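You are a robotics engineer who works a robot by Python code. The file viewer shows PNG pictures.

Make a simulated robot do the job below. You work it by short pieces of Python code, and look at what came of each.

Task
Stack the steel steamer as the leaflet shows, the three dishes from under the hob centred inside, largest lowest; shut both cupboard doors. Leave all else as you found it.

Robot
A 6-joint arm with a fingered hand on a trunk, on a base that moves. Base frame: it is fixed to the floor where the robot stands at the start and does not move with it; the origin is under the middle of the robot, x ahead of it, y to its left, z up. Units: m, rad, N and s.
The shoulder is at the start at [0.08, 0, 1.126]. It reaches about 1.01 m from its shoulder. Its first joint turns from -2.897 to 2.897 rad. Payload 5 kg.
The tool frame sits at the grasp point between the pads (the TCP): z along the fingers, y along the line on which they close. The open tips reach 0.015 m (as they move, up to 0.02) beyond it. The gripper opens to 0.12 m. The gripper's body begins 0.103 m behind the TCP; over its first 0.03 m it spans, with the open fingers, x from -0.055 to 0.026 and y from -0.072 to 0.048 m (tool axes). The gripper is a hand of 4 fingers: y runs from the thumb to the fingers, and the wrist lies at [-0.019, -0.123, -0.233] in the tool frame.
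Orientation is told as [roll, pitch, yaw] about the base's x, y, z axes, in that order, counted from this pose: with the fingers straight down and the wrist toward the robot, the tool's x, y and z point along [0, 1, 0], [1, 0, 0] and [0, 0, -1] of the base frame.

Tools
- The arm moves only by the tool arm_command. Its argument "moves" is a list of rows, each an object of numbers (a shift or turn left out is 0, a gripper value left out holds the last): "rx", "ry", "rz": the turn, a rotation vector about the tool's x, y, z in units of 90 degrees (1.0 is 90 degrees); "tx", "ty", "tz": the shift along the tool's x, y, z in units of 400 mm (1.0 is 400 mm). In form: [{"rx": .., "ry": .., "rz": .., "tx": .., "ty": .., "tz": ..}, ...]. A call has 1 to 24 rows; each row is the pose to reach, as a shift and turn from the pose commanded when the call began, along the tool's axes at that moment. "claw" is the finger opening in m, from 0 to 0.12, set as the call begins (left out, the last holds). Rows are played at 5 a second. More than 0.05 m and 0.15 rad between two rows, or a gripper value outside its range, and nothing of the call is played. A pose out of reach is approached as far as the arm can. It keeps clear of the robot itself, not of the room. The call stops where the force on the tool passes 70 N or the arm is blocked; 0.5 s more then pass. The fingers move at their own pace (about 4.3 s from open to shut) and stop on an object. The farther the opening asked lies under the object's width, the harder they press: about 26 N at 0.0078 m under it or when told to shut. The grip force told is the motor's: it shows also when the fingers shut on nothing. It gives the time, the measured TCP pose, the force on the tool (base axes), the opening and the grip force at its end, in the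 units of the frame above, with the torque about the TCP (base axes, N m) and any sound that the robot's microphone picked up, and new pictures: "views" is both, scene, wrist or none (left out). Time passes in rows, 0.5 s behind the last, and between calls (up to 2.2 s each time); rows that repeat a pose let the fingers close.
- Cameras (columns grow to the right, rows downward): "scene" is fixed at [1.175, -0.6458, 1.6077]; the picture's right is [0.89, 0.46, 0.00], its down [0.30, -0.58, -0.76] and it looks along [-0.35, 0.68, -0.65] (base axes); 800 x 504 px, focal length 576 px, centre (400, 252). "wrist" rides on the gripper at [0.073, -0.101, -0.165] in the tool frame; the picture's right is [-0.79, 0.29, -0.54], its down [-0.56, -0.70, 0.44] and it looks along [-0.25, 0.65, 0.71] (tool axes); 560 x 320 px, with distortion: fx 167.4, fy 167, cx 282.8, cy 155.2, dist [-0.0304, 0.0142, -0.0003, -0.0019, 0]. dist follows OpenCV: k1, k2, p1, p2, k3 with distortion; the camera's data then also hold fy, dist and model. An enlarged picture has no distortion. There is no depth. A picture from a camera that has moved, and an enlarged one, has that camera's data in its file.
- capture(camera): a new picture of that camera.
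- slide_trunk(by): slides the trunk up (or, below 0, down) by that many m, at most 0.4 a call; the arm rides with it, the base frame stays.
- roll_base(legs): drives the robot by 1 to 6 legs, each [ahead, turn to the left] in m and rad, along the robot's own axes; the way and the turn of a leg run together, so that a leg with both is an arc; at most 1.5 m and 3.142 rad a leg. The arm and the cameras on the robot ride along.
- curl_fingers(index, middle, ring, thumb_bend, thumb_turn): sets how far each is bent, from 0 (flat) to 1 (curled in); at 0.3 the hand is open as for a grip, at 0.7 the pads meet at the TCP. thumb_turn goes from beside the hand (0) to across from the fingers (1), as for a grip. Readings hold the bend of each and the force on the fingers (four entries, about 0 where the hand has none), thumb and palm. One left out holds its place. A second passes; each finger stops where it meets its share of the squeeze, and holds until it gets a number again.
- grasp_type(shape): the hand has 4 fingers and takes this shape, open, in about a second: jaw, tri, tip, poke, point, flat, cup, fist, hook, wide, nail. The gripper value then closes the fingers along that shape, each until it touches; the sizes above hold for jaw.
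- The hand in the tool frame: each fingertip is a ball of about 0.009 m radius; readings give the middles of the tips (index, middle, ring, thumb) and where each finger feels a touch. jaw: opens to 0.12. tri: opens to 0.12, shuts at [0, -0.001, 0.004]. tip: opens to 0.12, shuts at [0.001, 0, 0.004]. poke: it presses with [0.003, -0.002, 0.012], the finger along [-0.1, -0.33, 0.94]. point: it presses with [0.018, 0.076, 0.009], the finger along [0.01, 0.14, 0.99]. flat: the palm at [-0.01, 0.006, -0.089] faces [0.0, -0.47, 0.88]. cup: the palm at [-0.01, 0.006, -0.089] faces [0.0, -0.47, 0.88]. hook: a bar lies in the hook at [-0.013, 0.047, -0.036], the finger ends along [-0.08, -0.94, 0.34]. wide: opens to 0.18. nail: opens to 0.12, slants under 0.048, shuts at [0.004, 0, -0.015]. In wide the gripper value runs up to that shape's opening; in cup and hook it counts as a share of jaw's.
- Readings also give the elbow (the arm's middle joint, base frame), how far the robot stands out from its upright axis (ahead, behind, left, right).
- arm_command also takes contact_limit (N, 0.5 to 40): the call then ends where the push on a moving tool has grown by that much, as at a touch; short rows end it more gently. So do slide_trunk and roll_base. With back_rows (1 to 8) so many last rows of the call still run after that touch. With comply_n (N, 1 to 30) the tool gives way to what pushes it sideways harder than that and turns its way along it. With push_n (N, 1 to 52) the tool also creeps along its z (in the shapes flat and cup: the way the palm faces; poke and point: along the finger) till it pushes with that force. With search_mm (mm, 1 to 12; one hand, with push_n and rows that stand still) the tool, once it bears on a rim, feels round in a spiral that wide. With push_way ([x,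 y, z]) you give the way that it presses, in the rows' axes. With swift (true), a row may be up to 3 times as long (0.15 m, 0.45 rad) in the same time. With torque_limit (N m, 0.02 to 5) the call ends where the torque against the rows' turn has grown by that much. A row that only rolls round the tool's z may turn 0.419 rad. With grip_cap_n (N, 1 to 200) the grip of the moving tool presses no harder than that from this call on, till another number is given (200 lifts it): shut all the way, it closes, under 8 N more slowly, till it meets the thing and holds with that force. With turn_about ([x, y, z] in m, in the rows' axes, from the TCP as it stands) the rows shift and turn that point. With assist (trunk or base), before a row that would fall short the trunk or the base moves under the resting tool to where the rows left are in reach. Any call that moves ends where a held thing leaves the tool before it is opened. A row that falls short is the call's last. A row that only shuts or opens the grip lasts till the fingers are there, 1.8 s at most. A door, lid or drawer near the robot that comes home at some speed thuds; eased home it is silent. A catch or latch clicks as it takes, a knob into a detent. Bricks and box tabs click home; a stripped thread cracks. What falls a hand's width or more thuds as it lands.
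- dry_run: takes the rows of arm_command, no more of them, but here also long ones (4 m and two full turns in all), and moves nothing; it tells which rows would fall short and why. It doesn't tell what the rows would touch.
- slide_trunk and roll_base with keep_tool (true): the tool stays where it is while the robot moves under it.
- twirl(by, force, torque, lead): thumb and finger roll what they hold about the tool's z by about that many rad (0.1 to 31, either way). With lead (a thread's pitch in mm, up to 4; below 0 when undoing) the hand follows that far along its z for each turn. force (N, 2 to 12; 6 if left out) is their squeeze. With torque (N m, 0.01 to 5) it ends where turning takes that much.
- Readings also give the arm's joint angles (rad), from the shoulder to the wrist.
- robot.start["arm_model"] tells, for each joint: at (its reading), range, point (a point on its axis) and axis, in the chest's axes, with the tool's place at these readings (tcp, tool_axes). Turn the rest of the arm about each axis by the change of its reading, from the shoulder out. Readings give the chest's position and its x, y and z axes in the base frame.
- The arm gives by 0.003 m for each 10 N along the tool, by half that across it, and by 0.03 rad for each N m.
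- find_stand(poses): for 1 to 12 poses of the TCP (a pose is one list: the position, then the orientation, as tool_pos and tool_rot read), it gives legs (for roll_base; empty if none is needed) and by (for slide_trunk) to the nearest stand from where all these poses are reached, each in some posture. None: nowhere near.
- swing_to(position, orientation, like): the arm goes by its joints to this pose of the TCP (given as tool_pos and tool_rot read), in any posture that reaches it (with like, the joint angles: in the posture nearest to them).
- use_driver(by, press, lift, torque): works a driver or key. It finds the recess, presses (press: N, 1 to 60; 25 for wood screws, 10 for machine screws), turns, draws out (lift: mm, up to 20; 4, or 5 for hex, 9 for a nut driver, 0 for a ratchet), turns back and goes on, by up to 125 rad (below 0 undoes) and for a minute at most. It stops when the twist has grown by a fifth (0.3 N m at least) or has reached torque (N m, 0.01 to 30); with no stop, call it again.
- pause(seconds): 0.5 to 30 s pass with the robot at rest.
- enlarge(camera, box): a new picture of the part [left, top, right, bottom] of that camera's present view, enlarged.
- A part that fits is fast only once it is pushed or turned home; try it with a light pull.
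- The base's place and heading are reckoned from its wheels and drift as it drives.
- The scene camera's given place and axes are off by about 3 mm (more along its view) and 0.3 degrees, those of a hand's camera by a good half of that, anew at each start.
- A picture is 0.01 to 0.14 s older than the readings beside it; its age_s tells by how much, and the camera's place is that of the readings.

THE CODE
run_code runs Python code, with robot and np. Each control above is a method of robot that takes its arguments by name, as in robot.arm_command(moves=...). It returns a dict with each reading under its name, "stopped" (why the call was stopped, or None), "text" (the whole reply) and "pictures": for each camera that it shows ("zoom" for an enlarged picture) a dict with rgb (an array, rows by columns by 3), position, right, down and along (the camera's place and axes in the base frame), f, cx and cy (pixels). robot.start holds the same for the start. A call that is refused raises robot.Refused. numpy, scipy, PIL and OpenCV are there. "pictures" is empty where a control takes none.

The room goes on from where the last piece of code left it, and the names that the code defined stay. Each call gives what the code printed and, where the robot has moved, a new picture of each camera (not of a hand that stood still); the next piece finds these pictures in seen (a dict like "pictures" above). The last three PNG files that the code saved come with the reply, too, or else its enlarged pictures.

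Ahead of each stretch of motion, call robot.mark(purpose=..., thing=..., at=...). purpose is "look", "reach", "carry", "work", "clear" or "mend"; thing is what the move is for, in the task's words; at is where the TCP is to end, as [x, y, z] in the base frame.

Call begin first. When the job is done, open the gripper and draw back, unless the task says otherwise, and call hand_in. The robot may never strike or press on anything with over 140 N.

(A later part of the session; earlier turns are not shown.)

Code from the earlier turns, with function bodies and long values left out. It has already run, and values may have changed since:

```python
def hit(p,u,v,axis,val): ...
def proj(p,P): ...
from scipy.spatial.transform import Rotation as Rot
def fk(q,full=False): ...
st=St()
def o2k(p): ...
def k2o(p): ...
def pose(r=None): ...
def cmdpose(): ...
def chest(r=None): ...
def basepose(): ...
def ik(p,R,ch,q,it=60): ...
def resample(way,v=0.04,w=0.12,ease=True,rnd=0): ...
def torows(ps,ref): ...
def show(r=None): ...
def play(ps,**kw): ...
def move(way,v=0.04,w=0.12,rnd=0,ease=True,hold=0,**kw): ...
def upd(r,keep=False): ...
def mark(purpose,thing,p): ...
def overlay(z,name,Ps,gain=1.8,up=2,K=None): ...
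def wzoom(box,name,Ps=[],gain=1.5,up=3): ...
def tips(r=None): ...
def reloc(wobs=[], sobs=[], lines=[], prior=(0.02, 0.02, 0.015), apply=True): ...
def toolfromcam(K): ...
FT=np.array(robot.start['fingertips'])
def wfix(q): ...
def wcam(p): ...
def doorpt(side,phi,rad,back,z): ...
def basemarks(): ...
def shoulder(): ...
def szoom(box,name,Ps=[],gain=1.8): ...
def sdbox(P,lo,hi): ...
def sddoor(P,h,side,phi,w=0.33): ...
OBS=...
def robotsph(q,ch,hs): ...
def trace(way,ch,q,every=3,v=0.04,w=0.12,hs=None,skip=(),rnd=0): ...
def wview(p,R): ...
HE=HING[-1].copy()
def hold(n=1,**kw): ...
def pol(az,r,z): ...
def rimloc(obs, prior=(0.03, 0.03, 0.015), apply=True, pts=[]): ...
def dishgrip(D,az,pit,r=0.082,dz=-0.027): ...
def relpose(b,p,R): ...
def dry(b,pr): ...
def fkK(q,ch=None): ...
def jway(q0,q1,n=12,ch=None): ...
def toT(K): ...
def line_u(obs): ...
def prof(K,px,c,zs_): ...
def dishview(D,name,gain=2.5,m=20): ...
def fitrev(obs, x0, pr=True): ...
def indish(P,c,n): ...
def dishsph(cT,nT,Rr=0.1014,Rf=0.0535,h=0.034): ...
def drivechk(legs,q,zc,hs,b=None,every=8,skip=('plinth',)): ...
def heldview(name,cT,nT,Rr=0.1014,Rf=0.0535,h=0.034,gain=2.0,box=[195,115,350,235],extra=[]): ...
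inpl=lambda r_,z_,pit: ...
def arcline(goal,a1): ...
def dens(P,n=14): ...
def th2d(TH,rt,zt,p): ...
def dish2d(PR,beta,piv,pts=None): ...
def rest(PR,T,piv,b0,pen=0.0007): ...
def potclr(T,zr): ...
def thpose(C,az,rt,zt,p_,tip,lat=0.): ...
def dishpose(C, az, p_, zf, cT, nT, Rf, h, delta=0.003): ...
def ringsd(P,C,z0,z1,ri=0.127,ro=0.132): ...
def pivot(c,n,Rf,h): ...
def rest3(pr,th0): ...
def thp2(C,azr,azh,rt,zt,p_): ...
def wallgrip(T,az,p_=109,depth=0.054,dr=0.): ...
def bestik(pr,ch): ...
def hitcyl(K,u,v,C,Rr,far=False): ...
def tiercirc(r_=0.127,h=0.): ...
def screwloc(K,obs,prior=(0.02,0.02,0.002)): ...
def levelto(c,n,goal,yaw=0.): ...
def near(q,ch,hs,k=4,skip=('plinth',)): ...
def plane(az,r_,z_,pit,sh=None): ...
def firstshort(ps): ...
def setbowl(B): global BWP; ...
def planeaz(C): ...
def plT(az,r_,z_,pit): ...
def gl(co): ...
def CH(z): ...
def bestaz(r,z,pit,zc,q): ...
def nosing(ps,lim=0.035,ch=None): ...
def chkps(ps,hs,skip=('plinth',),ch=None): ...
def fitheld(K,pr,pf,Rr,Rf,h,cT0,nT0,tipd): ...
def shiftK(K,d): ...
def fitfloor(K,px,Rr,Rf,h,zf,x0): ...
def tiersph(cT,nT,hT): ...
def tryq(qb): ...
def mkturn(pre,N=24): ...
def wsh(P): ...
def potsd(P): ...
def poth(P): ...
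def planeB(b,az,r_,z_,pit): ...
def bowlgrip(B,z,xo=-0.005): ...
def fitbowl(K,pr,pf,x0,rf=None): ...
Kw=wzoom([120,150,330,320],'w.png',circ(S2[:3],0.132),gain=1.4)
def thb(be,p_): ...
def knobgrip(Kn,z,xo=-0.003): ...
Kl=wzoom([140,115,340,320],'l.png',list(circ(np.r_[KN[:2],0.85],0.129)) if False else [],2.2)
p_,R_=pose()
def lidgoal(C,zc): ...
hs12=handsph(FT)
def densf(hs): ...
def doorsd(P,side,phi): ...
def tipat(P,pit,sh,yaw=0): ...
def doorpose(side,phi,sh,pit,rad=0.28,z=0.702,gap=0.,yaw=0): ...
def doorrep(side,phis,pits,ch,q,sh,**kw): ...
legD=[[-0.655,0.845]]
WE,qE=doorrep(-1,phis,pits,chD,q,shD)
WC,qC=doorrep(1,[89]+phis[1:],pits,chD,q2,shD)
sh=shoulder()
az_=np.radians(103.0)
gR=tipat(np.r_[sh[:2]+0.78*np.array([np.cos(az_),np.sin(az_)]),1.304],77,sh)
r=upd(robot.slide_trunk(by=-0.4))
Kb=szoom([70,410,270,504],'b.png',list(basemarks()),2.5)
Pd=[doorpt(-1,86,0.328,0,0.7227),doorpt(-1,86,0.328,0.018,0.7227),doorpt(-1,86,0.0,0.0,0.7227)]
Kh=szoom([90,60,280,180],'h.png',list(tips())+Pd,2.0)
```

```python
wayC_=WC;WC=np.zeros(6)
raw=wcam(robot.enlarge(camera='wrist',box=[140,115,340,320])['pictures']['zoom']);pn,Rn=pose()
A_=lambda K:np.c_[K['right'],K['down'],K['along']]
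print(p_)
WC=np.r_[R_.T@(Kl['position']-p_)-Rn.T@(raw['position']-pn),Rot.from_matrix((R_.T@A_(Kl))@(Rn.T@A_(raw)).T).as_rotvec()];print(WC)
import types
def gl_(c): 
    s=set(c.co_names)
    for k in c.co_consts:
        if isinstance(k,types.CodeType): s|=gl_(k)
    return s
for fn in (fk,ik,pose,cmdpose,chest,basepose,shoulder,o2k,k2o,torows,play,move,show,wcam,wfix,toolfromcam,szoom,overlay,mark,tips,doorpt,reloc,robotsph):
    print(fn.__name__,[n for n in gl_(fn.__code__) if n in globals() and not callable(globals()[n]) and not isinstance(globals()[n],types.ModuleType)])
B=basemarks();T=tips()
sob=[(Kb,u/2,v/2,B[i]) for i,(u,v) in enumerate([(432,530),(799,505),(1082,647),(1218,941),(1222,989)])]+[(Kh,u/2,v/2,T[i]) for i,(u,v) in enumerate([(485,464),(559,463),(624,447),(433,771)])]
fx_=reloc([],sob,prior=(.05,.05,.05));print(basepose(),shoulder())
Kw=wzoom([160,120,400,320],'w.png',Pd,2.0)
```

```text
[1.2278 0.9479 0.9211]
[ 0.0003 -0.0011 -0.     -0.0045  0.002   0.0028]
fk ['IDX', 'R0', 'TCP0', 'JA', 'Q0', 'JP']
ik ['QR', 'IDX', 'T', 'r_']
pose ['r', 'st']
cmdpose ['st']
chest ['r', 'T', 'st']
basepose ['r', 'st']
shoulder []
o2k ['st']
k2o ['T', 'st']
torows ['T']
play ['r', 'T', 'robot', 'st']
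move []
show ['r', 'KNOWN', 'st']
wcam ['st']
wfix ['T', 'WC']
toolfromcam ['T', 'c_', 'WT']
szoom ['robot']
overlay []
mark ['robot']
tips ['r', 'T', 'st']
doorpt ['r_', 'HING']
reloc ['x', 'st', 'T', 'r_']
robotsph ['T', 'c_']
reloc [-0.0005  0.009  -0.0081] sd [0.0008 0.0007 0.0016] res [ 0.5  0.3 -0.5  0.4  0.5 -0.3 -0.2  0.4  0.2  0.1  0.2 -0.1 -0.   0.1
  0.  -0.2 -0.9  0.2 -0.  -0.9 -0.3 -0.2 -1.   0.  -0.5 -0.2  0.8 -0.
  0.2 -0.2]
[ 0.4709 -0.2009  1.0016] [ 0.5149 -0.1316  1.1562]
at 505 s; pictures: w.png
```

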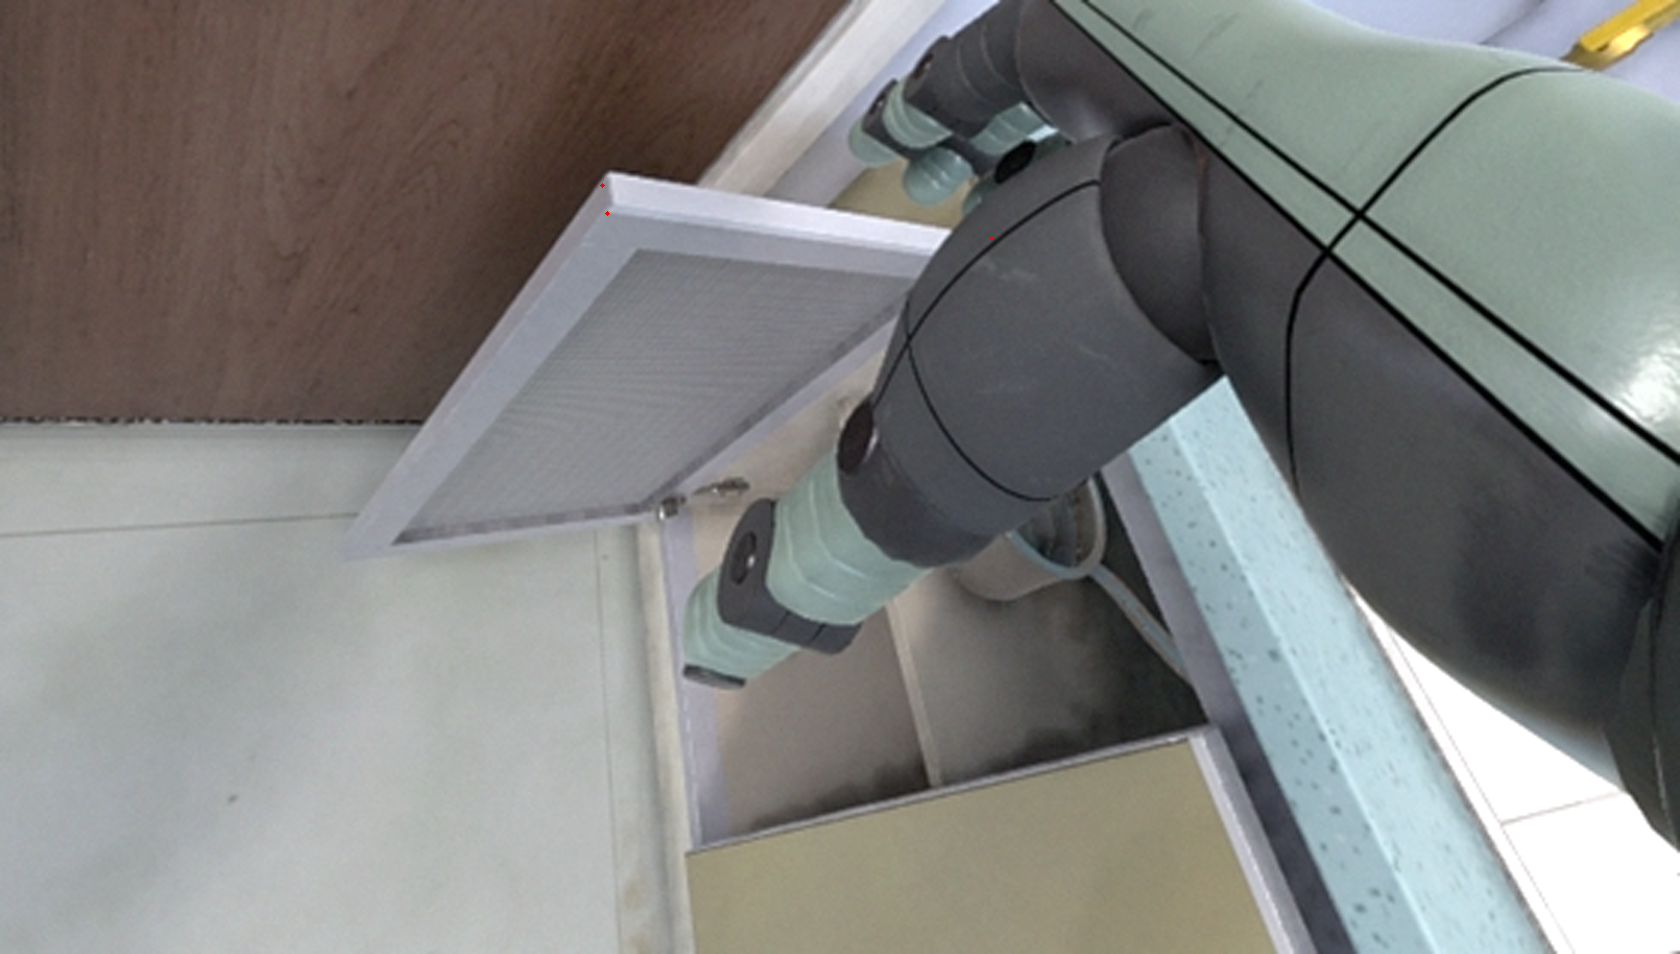

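```python
r=upd(robot.slide_trunk(by=-0.148))
shD=shoulder();q=np.array(st.r['joint angles'])
hk=doorpose(-1,87,shD,78,rad=0.27,gap=0.012)
wayA=[(hk[0]+[0,0,0.056],hk[1]),hk]
psA=resample([cmdpose()]+wayA,0.025,0.08,rnd=0.6);print(len(psA),chkps(psA,hs12))
phis=[87,80,72,64,56,48,40,32,24,17,12];pits=[78,78,78,78,77,76,74,71,68,65,62]
wayE,qE=doorrep(-1,phis,pits,chest(),q,shD,rad=0.27)
wayE2,qE=doorrep(-1,[8,4.5],[61,60],chest(),qE,shD,rad=0.27)
print(firstshort(wayA+wayE+wayE2))
```

```text
t 507.5 stop None TCP [-0.1119  0.2016  0.7462] z [-0.1963  0.112  -0.9741] y [-0.8482  0.4789  0.226 ]
 F [0.3 0.2 0.4] T [-0.03 -0.02  0.04] gap 0.1208 grip 0.0 ff [0.0, 0.0, 0.0, 0.0, 0.0, 0.1] bend [0.3, 0.3, 0.3, 0.33, 0.97]
 q [-1.62, 0.675, 0.0, 1.749, 0.0, -1.55, -0.002] chest z 1.0082 base [ 0.4709 -0.2009  1.0016]
11 ((0.016, 'doorE', 20, 9, 0.0), 0.0001)
87 [-0.267  0.241  0.692] q [-1.67  1.    0.9   0.   -1.04 -0.  ] e 0.0 finger 2 [-0.311  0.304  0.724] rad 0.251 thumb 0.057 [(0.104, 'wallL', 9), (0.134, 'handle', 6)]
80 [-0.237  0.24   0.692] q [-1.65  0.91  1.08  0.   -1.14 -0.  ] e 0.0 finger 2 [-0.28   0.304  0.724] rad 0.253 thumb 0.054 [(0.135, 'wallL', 9), (0.154, 'handle', 6)]
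72 [-0.203  0.244  0.692] q [-1.63  0.83  1.25  0.   -1.22 -0.  ] e 0.0 finger 2 [-0.244  0.309  0.724] rad 0.255 thumb 0.052 [(0.169, 'wallL', 9), (0.18, 'handle', 6)]
64 [-0.17   0.251  0.692] q [-1.6   0.77  1.38  0.   -1.29 -0.  ] e 0.0 finger 2 [-0.209  0.318  0.724] rad 0.259 thumb 0.053 [(0.203, 'wallL', 9), (0.204, 'handle', 8)]
56 [-0.139  0.264  0.691] q [-1.57  0.71  1.49  0.   -1.32 -0.  ] e 0.0 finger 2 [-0.175  0.331  0.724] rad 0.263 thumb 0.052 [(0.198, 'top', 19), (0.229, 'handle', 8)]
48 [-0.109  0.281  0.69 ] q [-1.53  0.66  1.57  0.   -1.33  0.  ] e 0.0 finger 2 [-0.142  0.349  0.724] rad 0.267 thumb 0.054 [(0.181, 'top', 19), (0.238, 'fascia', 19)]
40 [-0.082  0.302  0.687] q [-1.48  0.61  1.63  0.   -1.31  0.  ] e 0.0 finger 2 [-0.111  0.371  0.723] rad 0.272 thumb 0.055 [(0.159, 'top', 19), (0.213, 'doorD', 19)]
32 [-0.059  0.329  0.684] q [-1.43  0.57  1.66  0.   -1.25  0.  ] e 0.0 finger 2 [-0.083  0.398  0.723] rad 0.277 thumb 0.059 [(0.133, 'top', 19), (0.175, 'doorD', 19)]
24 [-0.04   0.361  0.68 ] q [-1.38  0.55  1.66  0.   -1.17  0.  ] e 0.0 finger 2 [-0.059  0.429  0.723] rad 0.282 thumb 0.065 [(0.103, 'top', 19), (0.136, 'doorD', 19)]
17 [-0.027  0.392  0.677] q [-1.34  0.54  1.63  0.   -1.08 -0.  ] e 0.0 finger 2 [-0.045  0.462  0.706] rad 0.283 thumb 0.071 [(0.075, 'top', 19), (0.101, 'doorD', 19)]
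12 [-0.021  0.416  0.673] q [-1.32  0.53  1.59  0.   -0.99 -0.  ] e 0.0 finger 2 [-0.036  0.485  0.706] rad 0.285 thumb 0.076 [(0.055, 'top', 19), (0.077, 'doorD', 19)]
8 [-0.017  0.435  0.672] q [-1.29  0.54  1.55  0.   -0.94 -0.  ] e 0.0 finger 2 [-0.03   0.504  0.705] rad 0.286 thumb 0.08 [(0.04, 'top', 19), (0.059, 'doorD', 19)]
4.5 [-0.015  0.452  0.671] q [-1.28  0.56  1.51  0.   -0.9  -0.  ] e 0.0 finger 2 [-0.026  0.521  0.705] rad 0.288 thumb 0.084 [(0.024, 'top', 18), (0.044, 'doorD', 19)]
(None, 'ok')
at 508 s; pictures: scene, wrist
```

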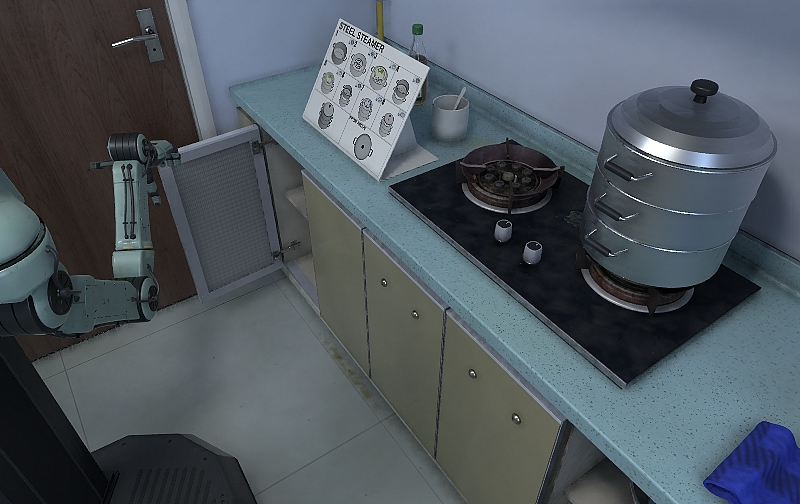

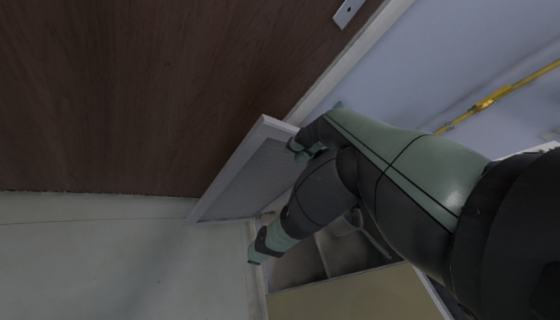

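```python
mark('reach','left cupboard door',hk[0])
r=play(psA)
if not r['stopped'] and max(r['finger forces'])<2:
    mark('work','left cupboard door',wayE2[-1][0])
    first=resample([hk,wayE[0],wayE[1]],0.009,0.05,ease=False)
    rest_=resample(wayE[1:],0.02,0.08)
    print(len(first),len(rest_))
    r=play(first+rest_,contact_limit=15)
    szoom([170,100,400,330],'d.png',[],1.8)
```

```text
t 510.0 stop None TCP [-0.2788  0.2391  0.6911] z [-0.1846  0.0926 -0.9784] y [-0.8767  0.4344  0.2065]
 F [-0.3  0.5 -0.1] T [-0.   -0.01  0.  ] gap 0.1208 grip 0.0 ff [0.0, 0.1, 0.0, 0.0, 0.0, 0.0] bend [0.3, 0.3, 0.3, 0.33, 0.97]
 q [-1.676, 1.038, 0.0, 0.819, -0.002, -1.004, 0.0] chest z 1.0082 base [ 0.4709 -0.2009  1.0016]
  | joints allow a turn about the tool's z of: [0.873, -0.524]
5 17
t 524.9 stop None TCP [-0.0202  0.4156  0.6724] z [-0.3172  0.3404 -0.8851] y [-0.6006  0.6502  0.4653]
 F [ 0.5 -0.5 -1.1] T [ 0.01 -0.02  0.02] gap 0.1208 grip 0.0 ff [0.0, 0.0, 0.0, 0.0, 0.0, 0.0] bend [0.3, 0.3, 0.3, 0.33, 0.97]
 q [-1.314, 0.529, 0.0, 1.593, 0.0, -0.991, 0.002] chest z 1.0082 base [ 0.4709 -0.2009  1.0016]
  | joints allow a turn about the tool's z of: [2.443, -2.269]
at 525 s; pictures: scene, wrist, d.png
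```

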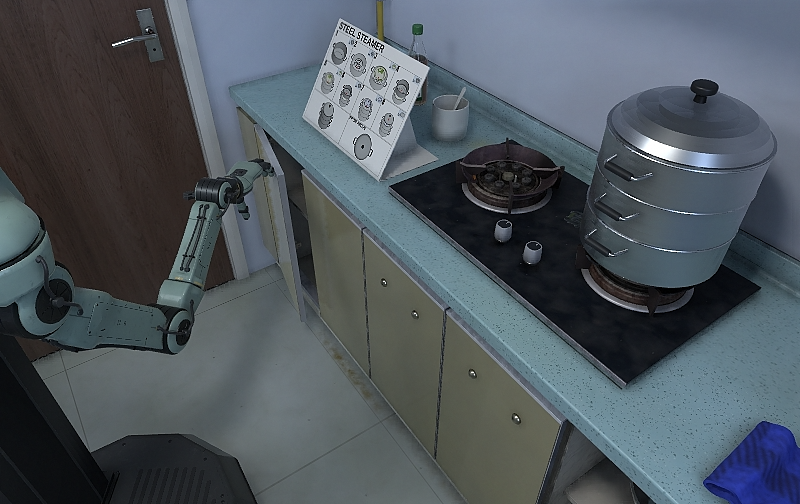

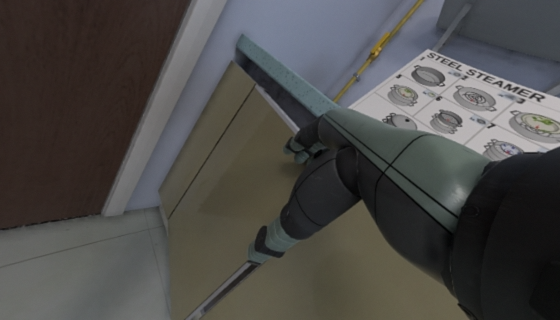

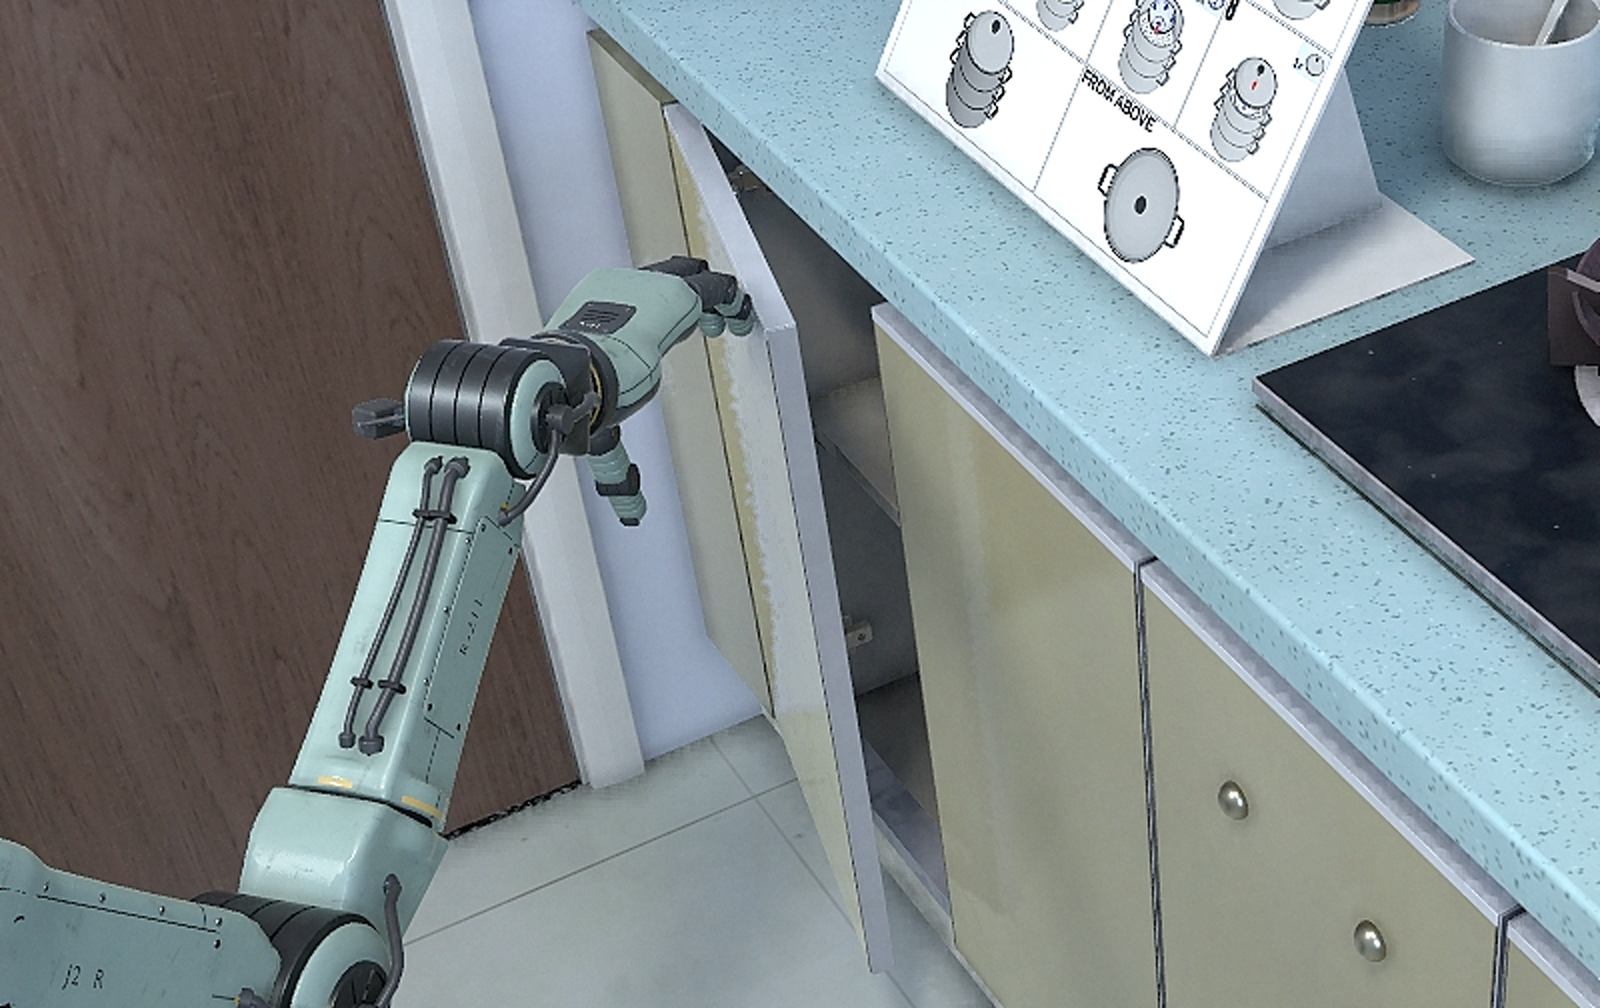

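```python
r=move(wayE2,v=0.005,w=0.03,hold=1,contact_limit=8)
print([l for l in r['text'].split('\n') if 'sound' in l or 'click' in l or 'thud' in l])
szoom([170,100,400,330],'d.png',[],1.8)
```

```text
t 527.1 stop None TCP [-0.013   0.4514  0.6699] z [-0.3249  0.3736 -0.8688] y [-0.5688  0.6567  0.4951]
 F [-0.7  0.2 -0.4] T [-0.03  0.04 -0.02] gap 0.1208 grip 0.0 ff [0.1, 0.0, 0.0, 0.1, 0.0, 0.0] bend [0.3, 0.3, 0.3, 0.33, 0.97]
 q [-1.274, 0.559, 0.0, 1.508, 0.005, -0.901, -0.005] chest z 1.0082 base [ 0.4709 -0.2009  1.0016]
  | joints allow a turn about the tool's z of: [2.269, -2.094]
  | heard: click
['heard: click']
at 527 s; pictures: scene, wrist, d.png
```

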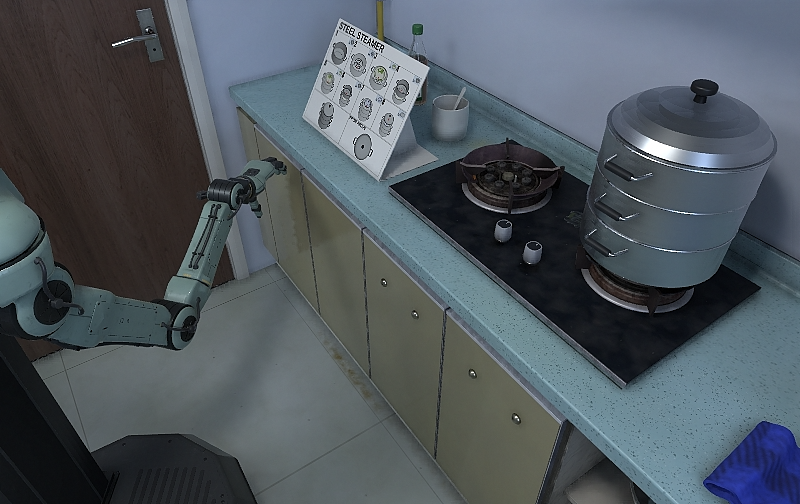

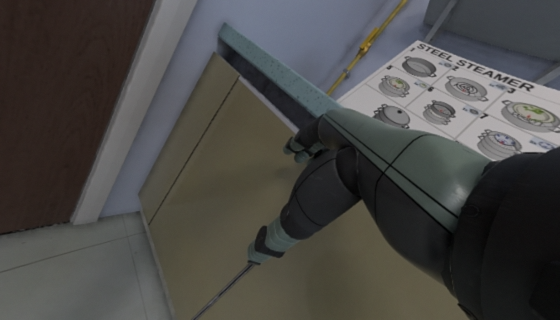

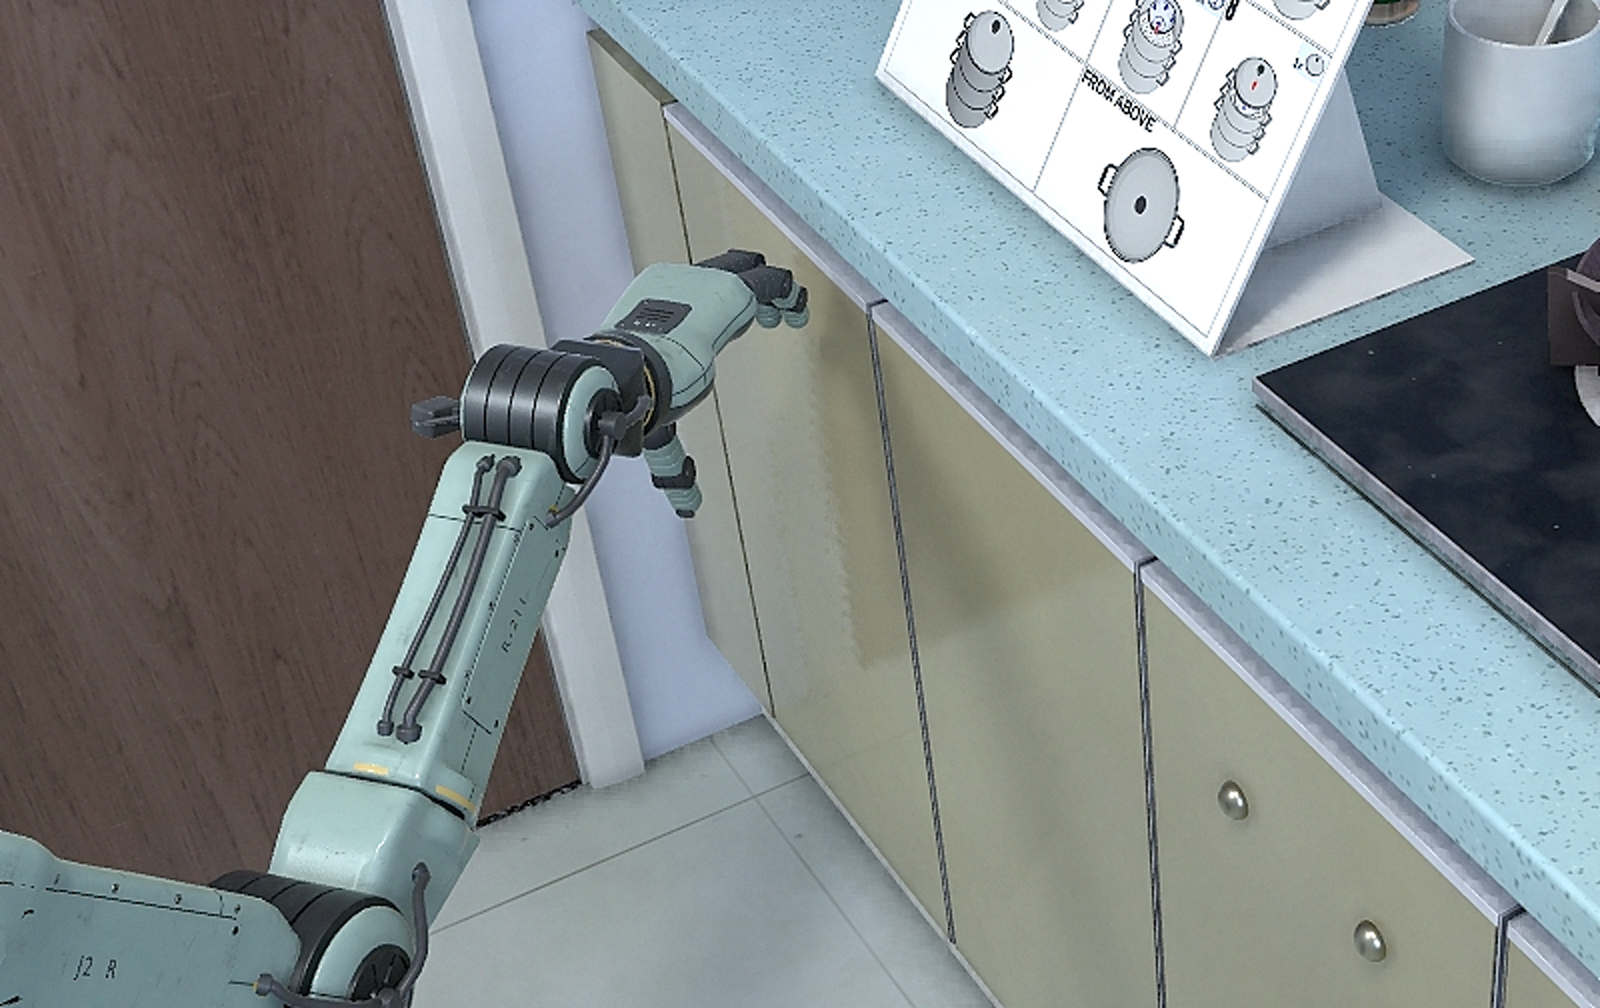

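```python
OBS['doorE']=lambda P:sddoor(P,np.array(HE),-1,0)
OBS['fronts']=lambda P:sdbox(P,[0.0,0.535,0.1],[1.02,0.6,0.73])
tp0=tips()[1];print(tp0)
wayX=[tipat(np.array(P),pit,shD) for P,pit in [((0.03,0.47,0.708),62),((0.15,0.455,0.716),65),((0.3,0.452,0.726),68),((0.42,0.452,0.732),70),((0.52,0.452,0.738),71),((0.62,0.45,0.742),72),((0.75,0.435,0.748),74),((0.9,0.40,0.754),76),((1.07,0.36,0.758),77),((1.23,0.32,0.76),78)]]
qX=trace([cmdpose()]+wayX,chest(),np.array(st.r['joint angles']),3,v=0.042,w=0.1,hs=hs12,skip=('plinth',),rnd=0.6)
print(firstshort(wayX))
hkC=doorpose(1,90,shD,78,rad=0.27,gap=0.014);print(hkC[0]+hkC[1]@FT[1])
phis=[90,82,73,64,56,48,40,32,24,17,12]
wayC_,qC=doorrep(1,phis,pits,chest(),qX,shD,rad=0.27)
print(firstshort(wayX+[(hkC[0]+[0,0,0.056],hkC[1]),hkC]+wayC_))
```

```text
[-0.0427  0.5084  0.7001]
0 [-0.015  0.452  0.671] q [-1.28  0.56  1.51  0.   -0.9  -0.  ] e 0.0 wr [0.15 0.3  0.81] (0.018, 'fronts', 19)
3 [0.083 0.408 0.682] q [-1.21  0.39  1.88 -0.   -1.14  0.  ] e 0.0 wr [0.23 0.25 0.83] (0.048, 'fronts', 20)
6 [0.207 0.391 0.694] q [-1.07  0.27  2.15 -0.01 -1.35  0.01] e 0.0 wr [0.32 0.22 0.86] (0.063, 'fronts', 20)
9 [0.331 0.385 0.706] q [-0.87  0.21  2.33 -0.   -1.52  0.  ] e 0.0 wr [0.41 0.2  0.88] (0.069, 'fronts', 20)
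12 [0.457 0.385 0.716] q [-0.64  0.21  2.41 -0.   -1.63  0.  ] e 0.0 wr [0.49 0.19 0.89] (0.074, 'fronts', 15)
15 [0.582 0.386 0.724] q [-0.4   0.26  2.4   0.   -1.7  -0.  ] e 0.0 wr [0.57 0.2  0.91] (0.075, 'fronts', 10)
18 [0.707 0.378 0.733] q [-0.17  0.34  2.33  0.   -1.74 -0.  ] e 0.0 wr [0.65 0.2  0.92] (0.086, 'fronts', 10)
21 [0.831 0.356 0.74 ] q [ 0.04  0.44  2.2   0.   -1.75 -0.  ] e 0.0 wr [0.75 0.2  0.94] (0.112, 'top', 9)
24 [0.954 0.335 0.745] q [ 0.22  0.55  2.    0.01 -1.68 -0.  ] e 0.0 wr [0.85 0.2  0.94] (0.139, 'top', 9)
27 [1.078 0.312 0.748] q [ 0.37  0.7   1.72  0.01 -1.55 -0.  ] e 0.0 wr [0.95 0.19 0.95] (0.168, 'top', 9)
30 [1.164 0.296 0.75 ] q [ 0.45  0.82  1.46  0.   -1.43  0.  ] e 0.0 wr [1.03 0.19 0.95] (0.093, 'doorC', 20)
  min clearance (0.017, 'fronts', 20, 1)
(None, 'ok')
[1.395 0.281 0.702]
90 [1.312 0.264 0.692] q [ 0.57  1.1   0.69  0.   -0.94 -0.  ] e 0.0 finger 0 [1.369 0.3   0.724] rad 0.251 thumb 0.059 [(0.229, 'top', 9), (0.24, 'right', 9)]
82 [1.277 0.262 0.692] q [ 0.55  0.97  0.97  0.   -1.08 -0.  ] e 0.0 finger 0 [1.334 0.299 0.724] rad 0.253 thumb 0.055 [(0.231, 'top', 9), (0.241, 'right', 9)]
73 [1.238 0.265 0.692] q [ 0.53  0.87  1.18  0.   -1.19 -0.  ] e 0.0 finger 0 [1.294 0.303 0.724] rad 0.256 thumb 0.054 [(0.227, 'top', 9), (0.24, 'right', 9)]
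64 [1.2   0.273 0.692] q [ 0.5   0.79  1.33  0.   -1.27 -0.  ] e 0.0 finger 0 [1.254 0.313 0.724] rad 0.259 thumb 0.051 [(0.217, 'top', 9), (0.24, 'right', 9)]
56 [1.168 0.285 0.691] q [ 0.46  0.73  1.45  0.   -1.3  -0.  ] e 0.0 finger 0 [1.22  0.327 0.724] rad 0.263 thumb 0.052 [(0.203, 'top', 9), (0.241, 'right', 9)]
48 [1.137 0.302 0.69 ] q [ 0.42  0.68  1.53  0.   -1.32 -0.  ] e 0.0 finger 0 [1.187 0.345 0.724] rad 0.267 thumb 0.053 [(0.186, 'top', 9), (0.24, 'fronts', 6)]
40 [1.109 0.323 0.687] q [ 0.38  0.63  1.59  0.   -1.3  -0.  ] e 0.0 finger 0 [1.157 0.367 0.724] rad 0.272 thumb 0.055 [(0.164, 'top', 9), (0.205, 'fronts', 8)]
32 [1.085 0.349 0.684] q [ 0.33  0.59  1.63  0.   -1.24 -0.  ] e 0.0 finger 0 [1.128 0.394 0.724] rad 0.277 thumb 0.058 [(0.138, 'top', 9), (0.168, 'fronts', 9)]
24 [1.065 0.379 0.68 ] q [ 0.28  0.56  1.63  0.   -1.16 -0.  ] e 0.0 finger 0 [1.104 0.425 0.723] rad 0.282 thumb 0.064 [(0.108, 'top', 9), (0.128, 'fronts', 9)]
17 [1.051 0.409 0.677] q [ 0.24  0.55  1.6   0.   -1.07 -0.  ] e 0.0 finger 0 [1.091 0.458 0.701] rad 0.282 thumb 0.071 [(0.08, 'top', 9), (0.094, 'fronts', 9)]
12 [1.044 0.432 0.673] q [ 0.21  0.54  1.57  0.   -0.98 -0.  ] e 0.0 finger 0 [1.082 0.481 0.701] rad 0.284 thumb 0.076 [(0.06, 'top', 9), (0.071, 'fronts', 9)]
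(None, 'ok')
at 527 s; pictures: scene, wrist
```

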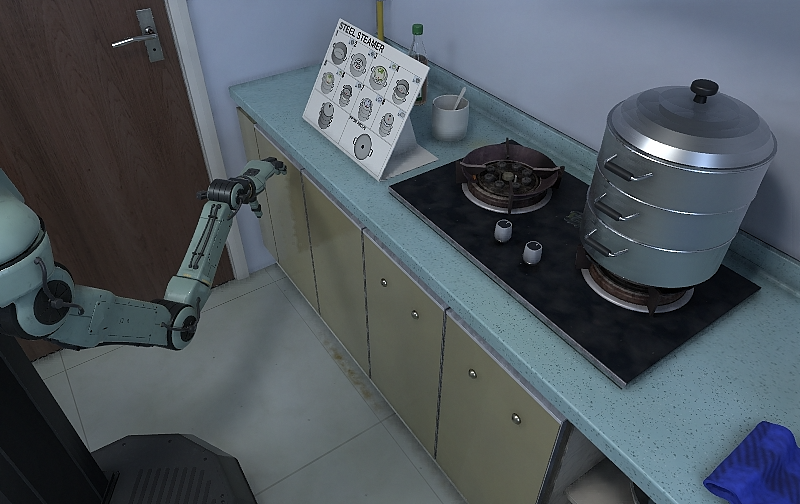

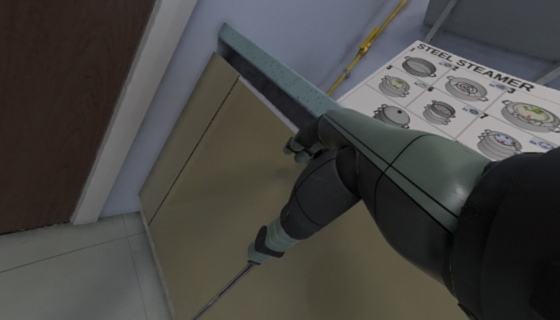

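```python
psX=resample([cmdpose()]+wayX[:-1],0.047,0.12,rnd=0.6);print(len(psX))
mark('reach','right cupboard door',hkC[0])
r=play(psX)
Pd=[doorpt(1,89,0.328,0,0.7227),doorpt(1,89,0.328,0.018,0.7227),doorpt(1,89,0.0,0.0,0.7227),doorpt(1,89,0.16,0.0,0.7227),doorpt(1,89,0.24,0.0,0.7227),doorpt(1,0,0.33,0.0,0.7227)]
Kw=wzoom([60,0,420,240],'w.png',Pd,2.2)
```

```text
24
t 532.5 stop None TCP [1.0099 0.3226 0.7443] z [ 0.1698  0.1448 -0.9748] y [0.7331 0.6425 0.2231]
 F [-0.5 -0.8  1.6] T [-0.02  0.05 -0.02] gap 0.1208 grip 0.1 ff [0.0, 0.0, 0.0, 0.0, 0.0, 0.0] bend [0.3, 0.3, 0.3, 0.33, 0.97]
 q [0.291, 0.609, 0.0, 1.883, 0.003, -1.621, -0.005] chest z 1.0082 base [ 0.4709 -0.2009  1.0016]
  | joints allow a turn about the tool's z of: [1.396, -1.571]
at 533 s; pictures: scene, wrist, w.png
```

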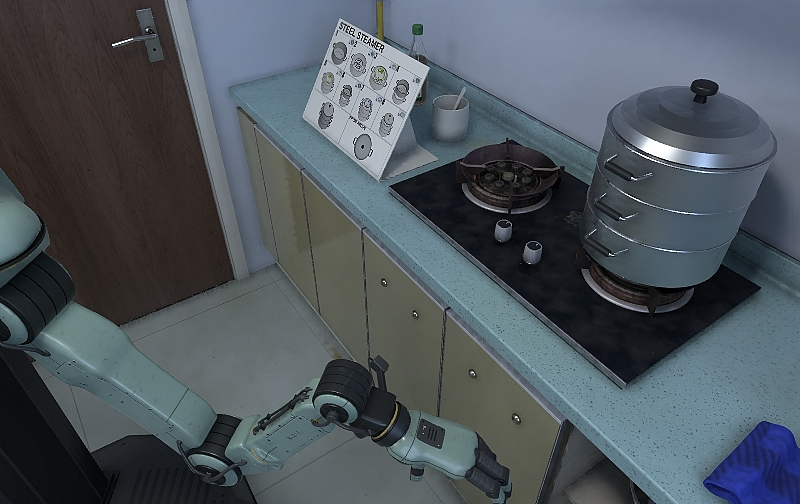

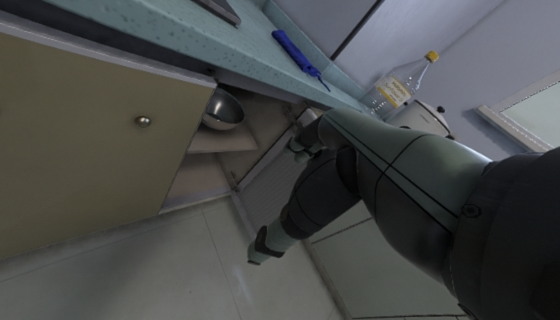

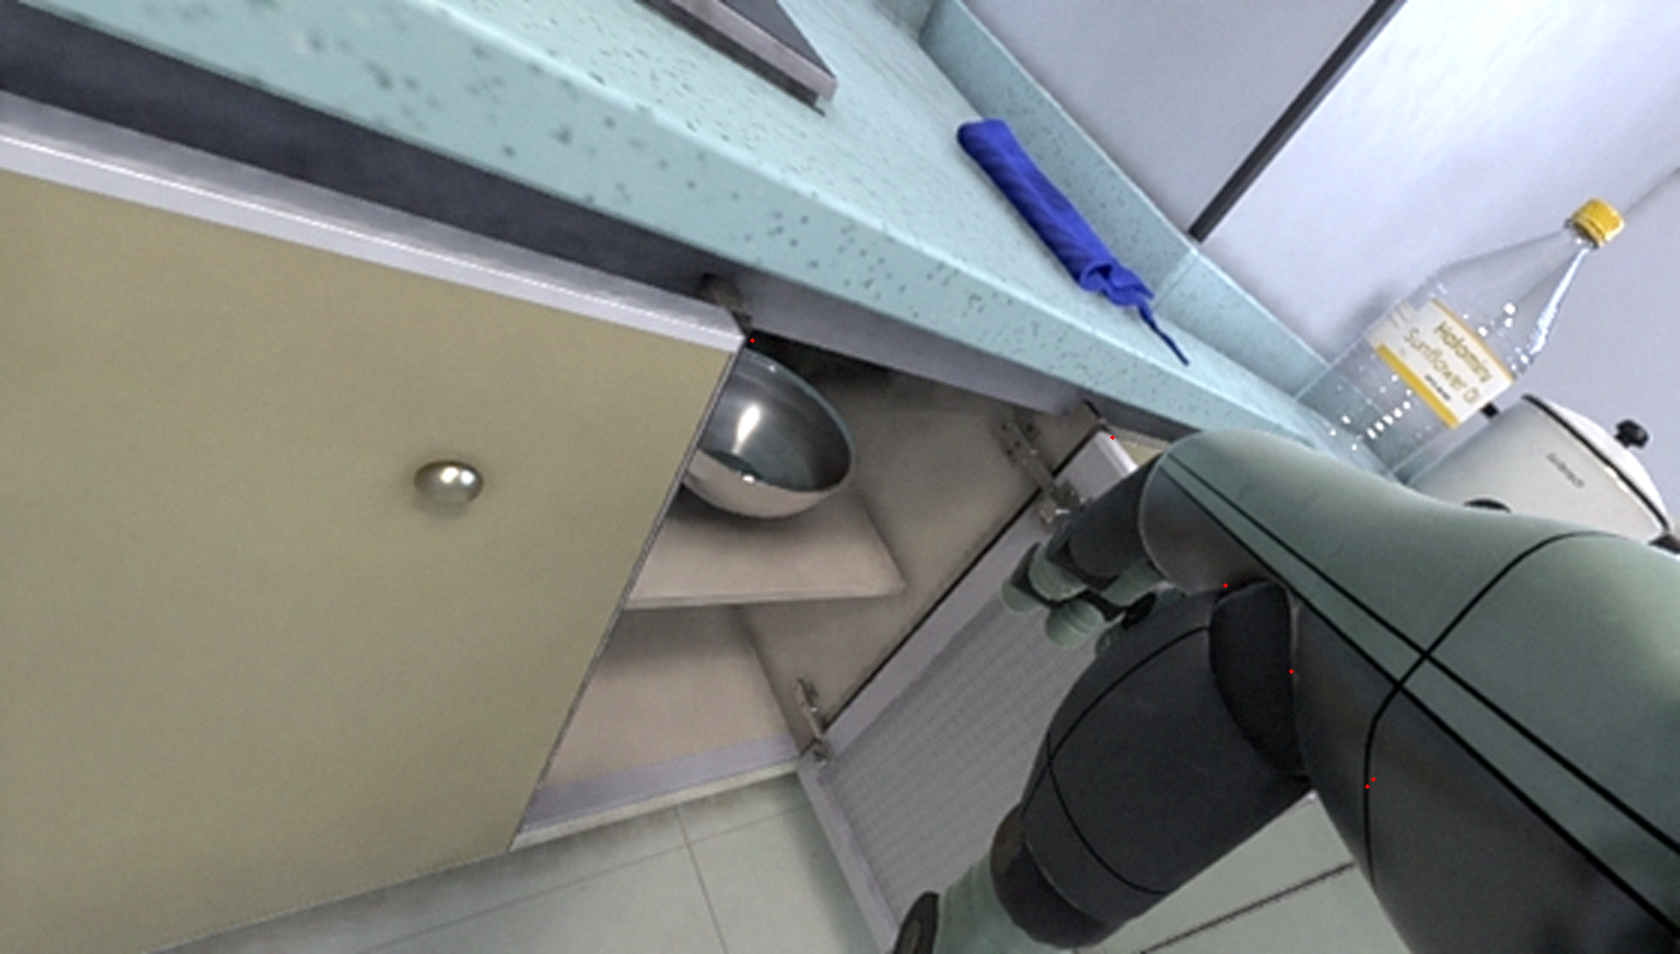

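```python
for zz in (0.09,0.11):
    a_=hit(Kw,795/3,768/3,2,zz);b_=hit(Kw,880/3,950/3,2,zz);print(a_,b_,np.degrees(np.arctan2(-(b_-a_)[1],-(b_-a_)[0])))
wayC2,_=doorrep(1,[8,4.5],[61,60],chest(),qC,shD,rad=0.27)
psA=resample([cmdpose(),(hkC[0]+[0,0,0.058],hkC[1])],0.04,0.1)[:-1]+resample([(hkC[0]+[0,0,0.058],hkC[1]),hkC],0.016,0.1)
print(len(psA),chkps(psA,hs12))
```

```text
[1.3577 0.5634 0.09  ] [1.3645 0.3009 0.09  ] 91.48994168359256
[1.3451 0.5564 0.11  ] [1.3518 0.3006 0.11  ] 91.48994168359255
8 [1.04  0.451 0.672] q [ 0.19  0.56  1.53 -0.   -0.93  0.  ] e 0.0 finger 0 [1.076 0.5   0.701] rad 0.285 thumb 0.08 [(0.044, 'top', 8), (0.053, 'mid', 10)]
4.5 [1.038 0.468 0.671] q [ 0.17  0.57  1.48 -0.   -0.89  0.  ] e 0.0 finger 0 [1.072 0.518 0.701] rad 0.287 thumb 0.083 [(0.029, 'top', 8), (0.037, 'mid', 9)]
14 ((0.019, 'doorC', 10, 11, 0.0), 0.0001)
at 533 s; pictures: none, as the robot has not moved
```

```python
hkC=doorpose(1,92,shD,77,rad=0.27,gap=0.012)
psA=resample([cmdpose(),(hkC[0]+[0,0,0.058],hkC[1])],0.04,0.1)[:-1]+resample([(hkC[0]+[0,0,0.058],hkC[1]),hkC],0.016,0.1)
fs=firstshort(psA);print(fs,chkps(psA,hs12))
if fs[0] is None:
    mark('reach','right cupboard door',hkC[0])
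    r=play(psA)
    if not r['stopped'] and max(r['finger forces'])<2:
        mark('work','right cupboard door',wayC2[-1][0])
        first=resample([hkC,wayC_[0],wayC_[1]],0.010,0.05,ease=False)
        rest_=resample(wayC_[1:],0.022,0.08)
        print(len(first),len(rest_))
        r=play(first+rest_,contact_limit=15)
```

```text
(None, 'ok') ((0.025, 'doorC', 9, 13, 0.0), 0.0001)
t 535.7 stop None TCP [1.3348 0.2651 0.6894] z [ 0.2061  0.0998 -0.9734] y [0.8834 0.409  0.229 ]
 F [-0.  -0.4  0.1] T [-0.01 -0.01  0.  ] gap 0.1208 grip 0.2 ff [0.1, 0.0, 0.0, 0.0, 0.0, 0.0] bend [0.3, 0.3, 0.3, 0.33, 0.97]
 q [0.576, 1.216, 0.0, 0.424, 0.01, -0.764, -0.007] chest z 1.0082 base [ 0.4709 -0.2009  1.0016]
  | joints allow a turn about the tool's z of: [0.349, -0.175]
6 16
t 550.9 stop None TCP [1.0447 0.4303 0.6731] z [ 0.33    0.3368 -0.8819] y [0.6172 0.6299 0.4715]
 F [-0.2 -0.1 -0.1] T [-0.03  0.04  0.02] gap 0.1208 grip 0.1 ff [0.0, 0.0, 0.0, 0.0, 0.1, 0.1] bend [0.3, 0.3, 0.3, 0.33, 0.97]
 q [0.216, 0.541, 0.0, 1.569, 0.003, -0.976, -0.003] chest z 1.0082 base [ 0.4709 -0.2009  1.0016]
  | joints allow a turn about the tool's z of: [2.443, -2.094]
at 551 s; pictures: scene, wrist
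```

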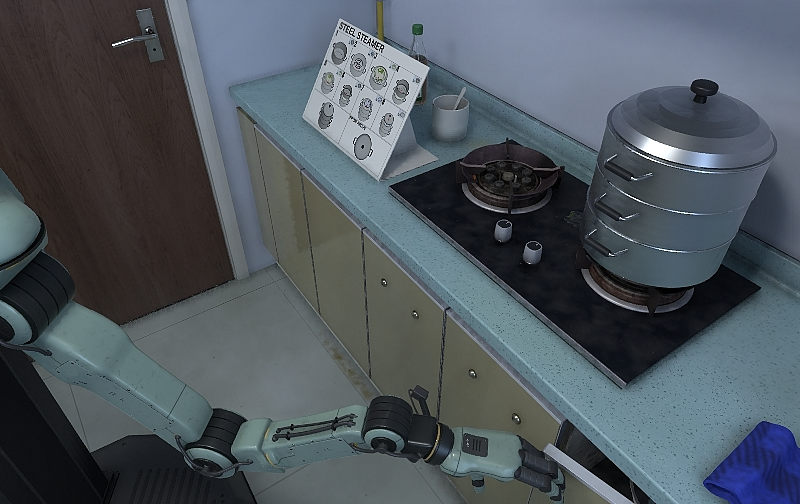

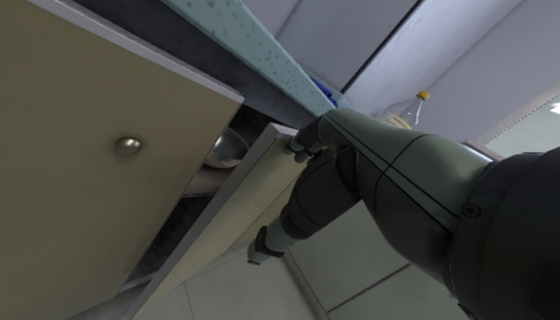

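```python
r=move(wayC2,v=0.005,w=0.03,hold=1,contact_limit=8)
if 'click' in r['text']:
    gB=tipat(np.array([0.97,0.35,0.73]),64,shD)
    print(chkps(resample([cmdpose(),gB],0.03,0.1),hs12,skip=('plinth','doorC')))
    mark('clear','right cupboard door',gB[0])
    r=move([gB],v=0.03,w=0.1)
szoom([480,370,700,504],'d.png',[],1.8)
szoom([220,90,470,340],'e.png',[],1.8)
Kw=wzoom([60,0,420,240],'w.png',[],2.0)
```

```text
t 553.0 stop None TCP [1.0382 0.4661 0.6699] z [ 0.3348  0.3695 -0.8668] y [0.5884 0.6365 0.4986]
 F [ 0.9 -0.9 -0.1] T [-0.01 -0.02 -0.03] gap 0.1208 grip 0.0 ff [0.1, 0.1, 0.0, 0.0, 0.0, 0.0] bend [0.3, 0.3, 0.3, 0.33, 0.97]
 q [0.178, 0.572, 0.0, 1.482, 0.003, -0.885, 0.002] chest z 1.0082 base [ 0.4709 -0.2009  1.0016]
  | joints allow a turn about the tool's z of: [2.269, -1.92]
  | heard: click
((0.041, 'top', 8, 0, 0.0), 0.0)
t 555.0 stop None TCP [0.9155 0.3126 0.7024] z [ 0.3094  0.3209 -0.8952] y [0.6214 0.6444 0.4457]
 F [ 0.3 -1.   0.4] T [ 0.01 -0.01 -0.03] gap 0.1208 grip 0.1 ff [0.0, 0.1, 0.1, 0.0, 0.0, 0.1] bend [0.3, 0.3, 0.3, 0.33, 0.97]
 q [0.199, 0.243, 0.0, 2.197, -0.002, -1.335, 0.0] chest z 1.0082 base [ 0.4709 -0.2009  1.0016]
  | joints allow a turn about the tool's z of: [1.571, -1.571]
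at 555 s; pictures: scene, wrist, d.png, e.png, w.png
```

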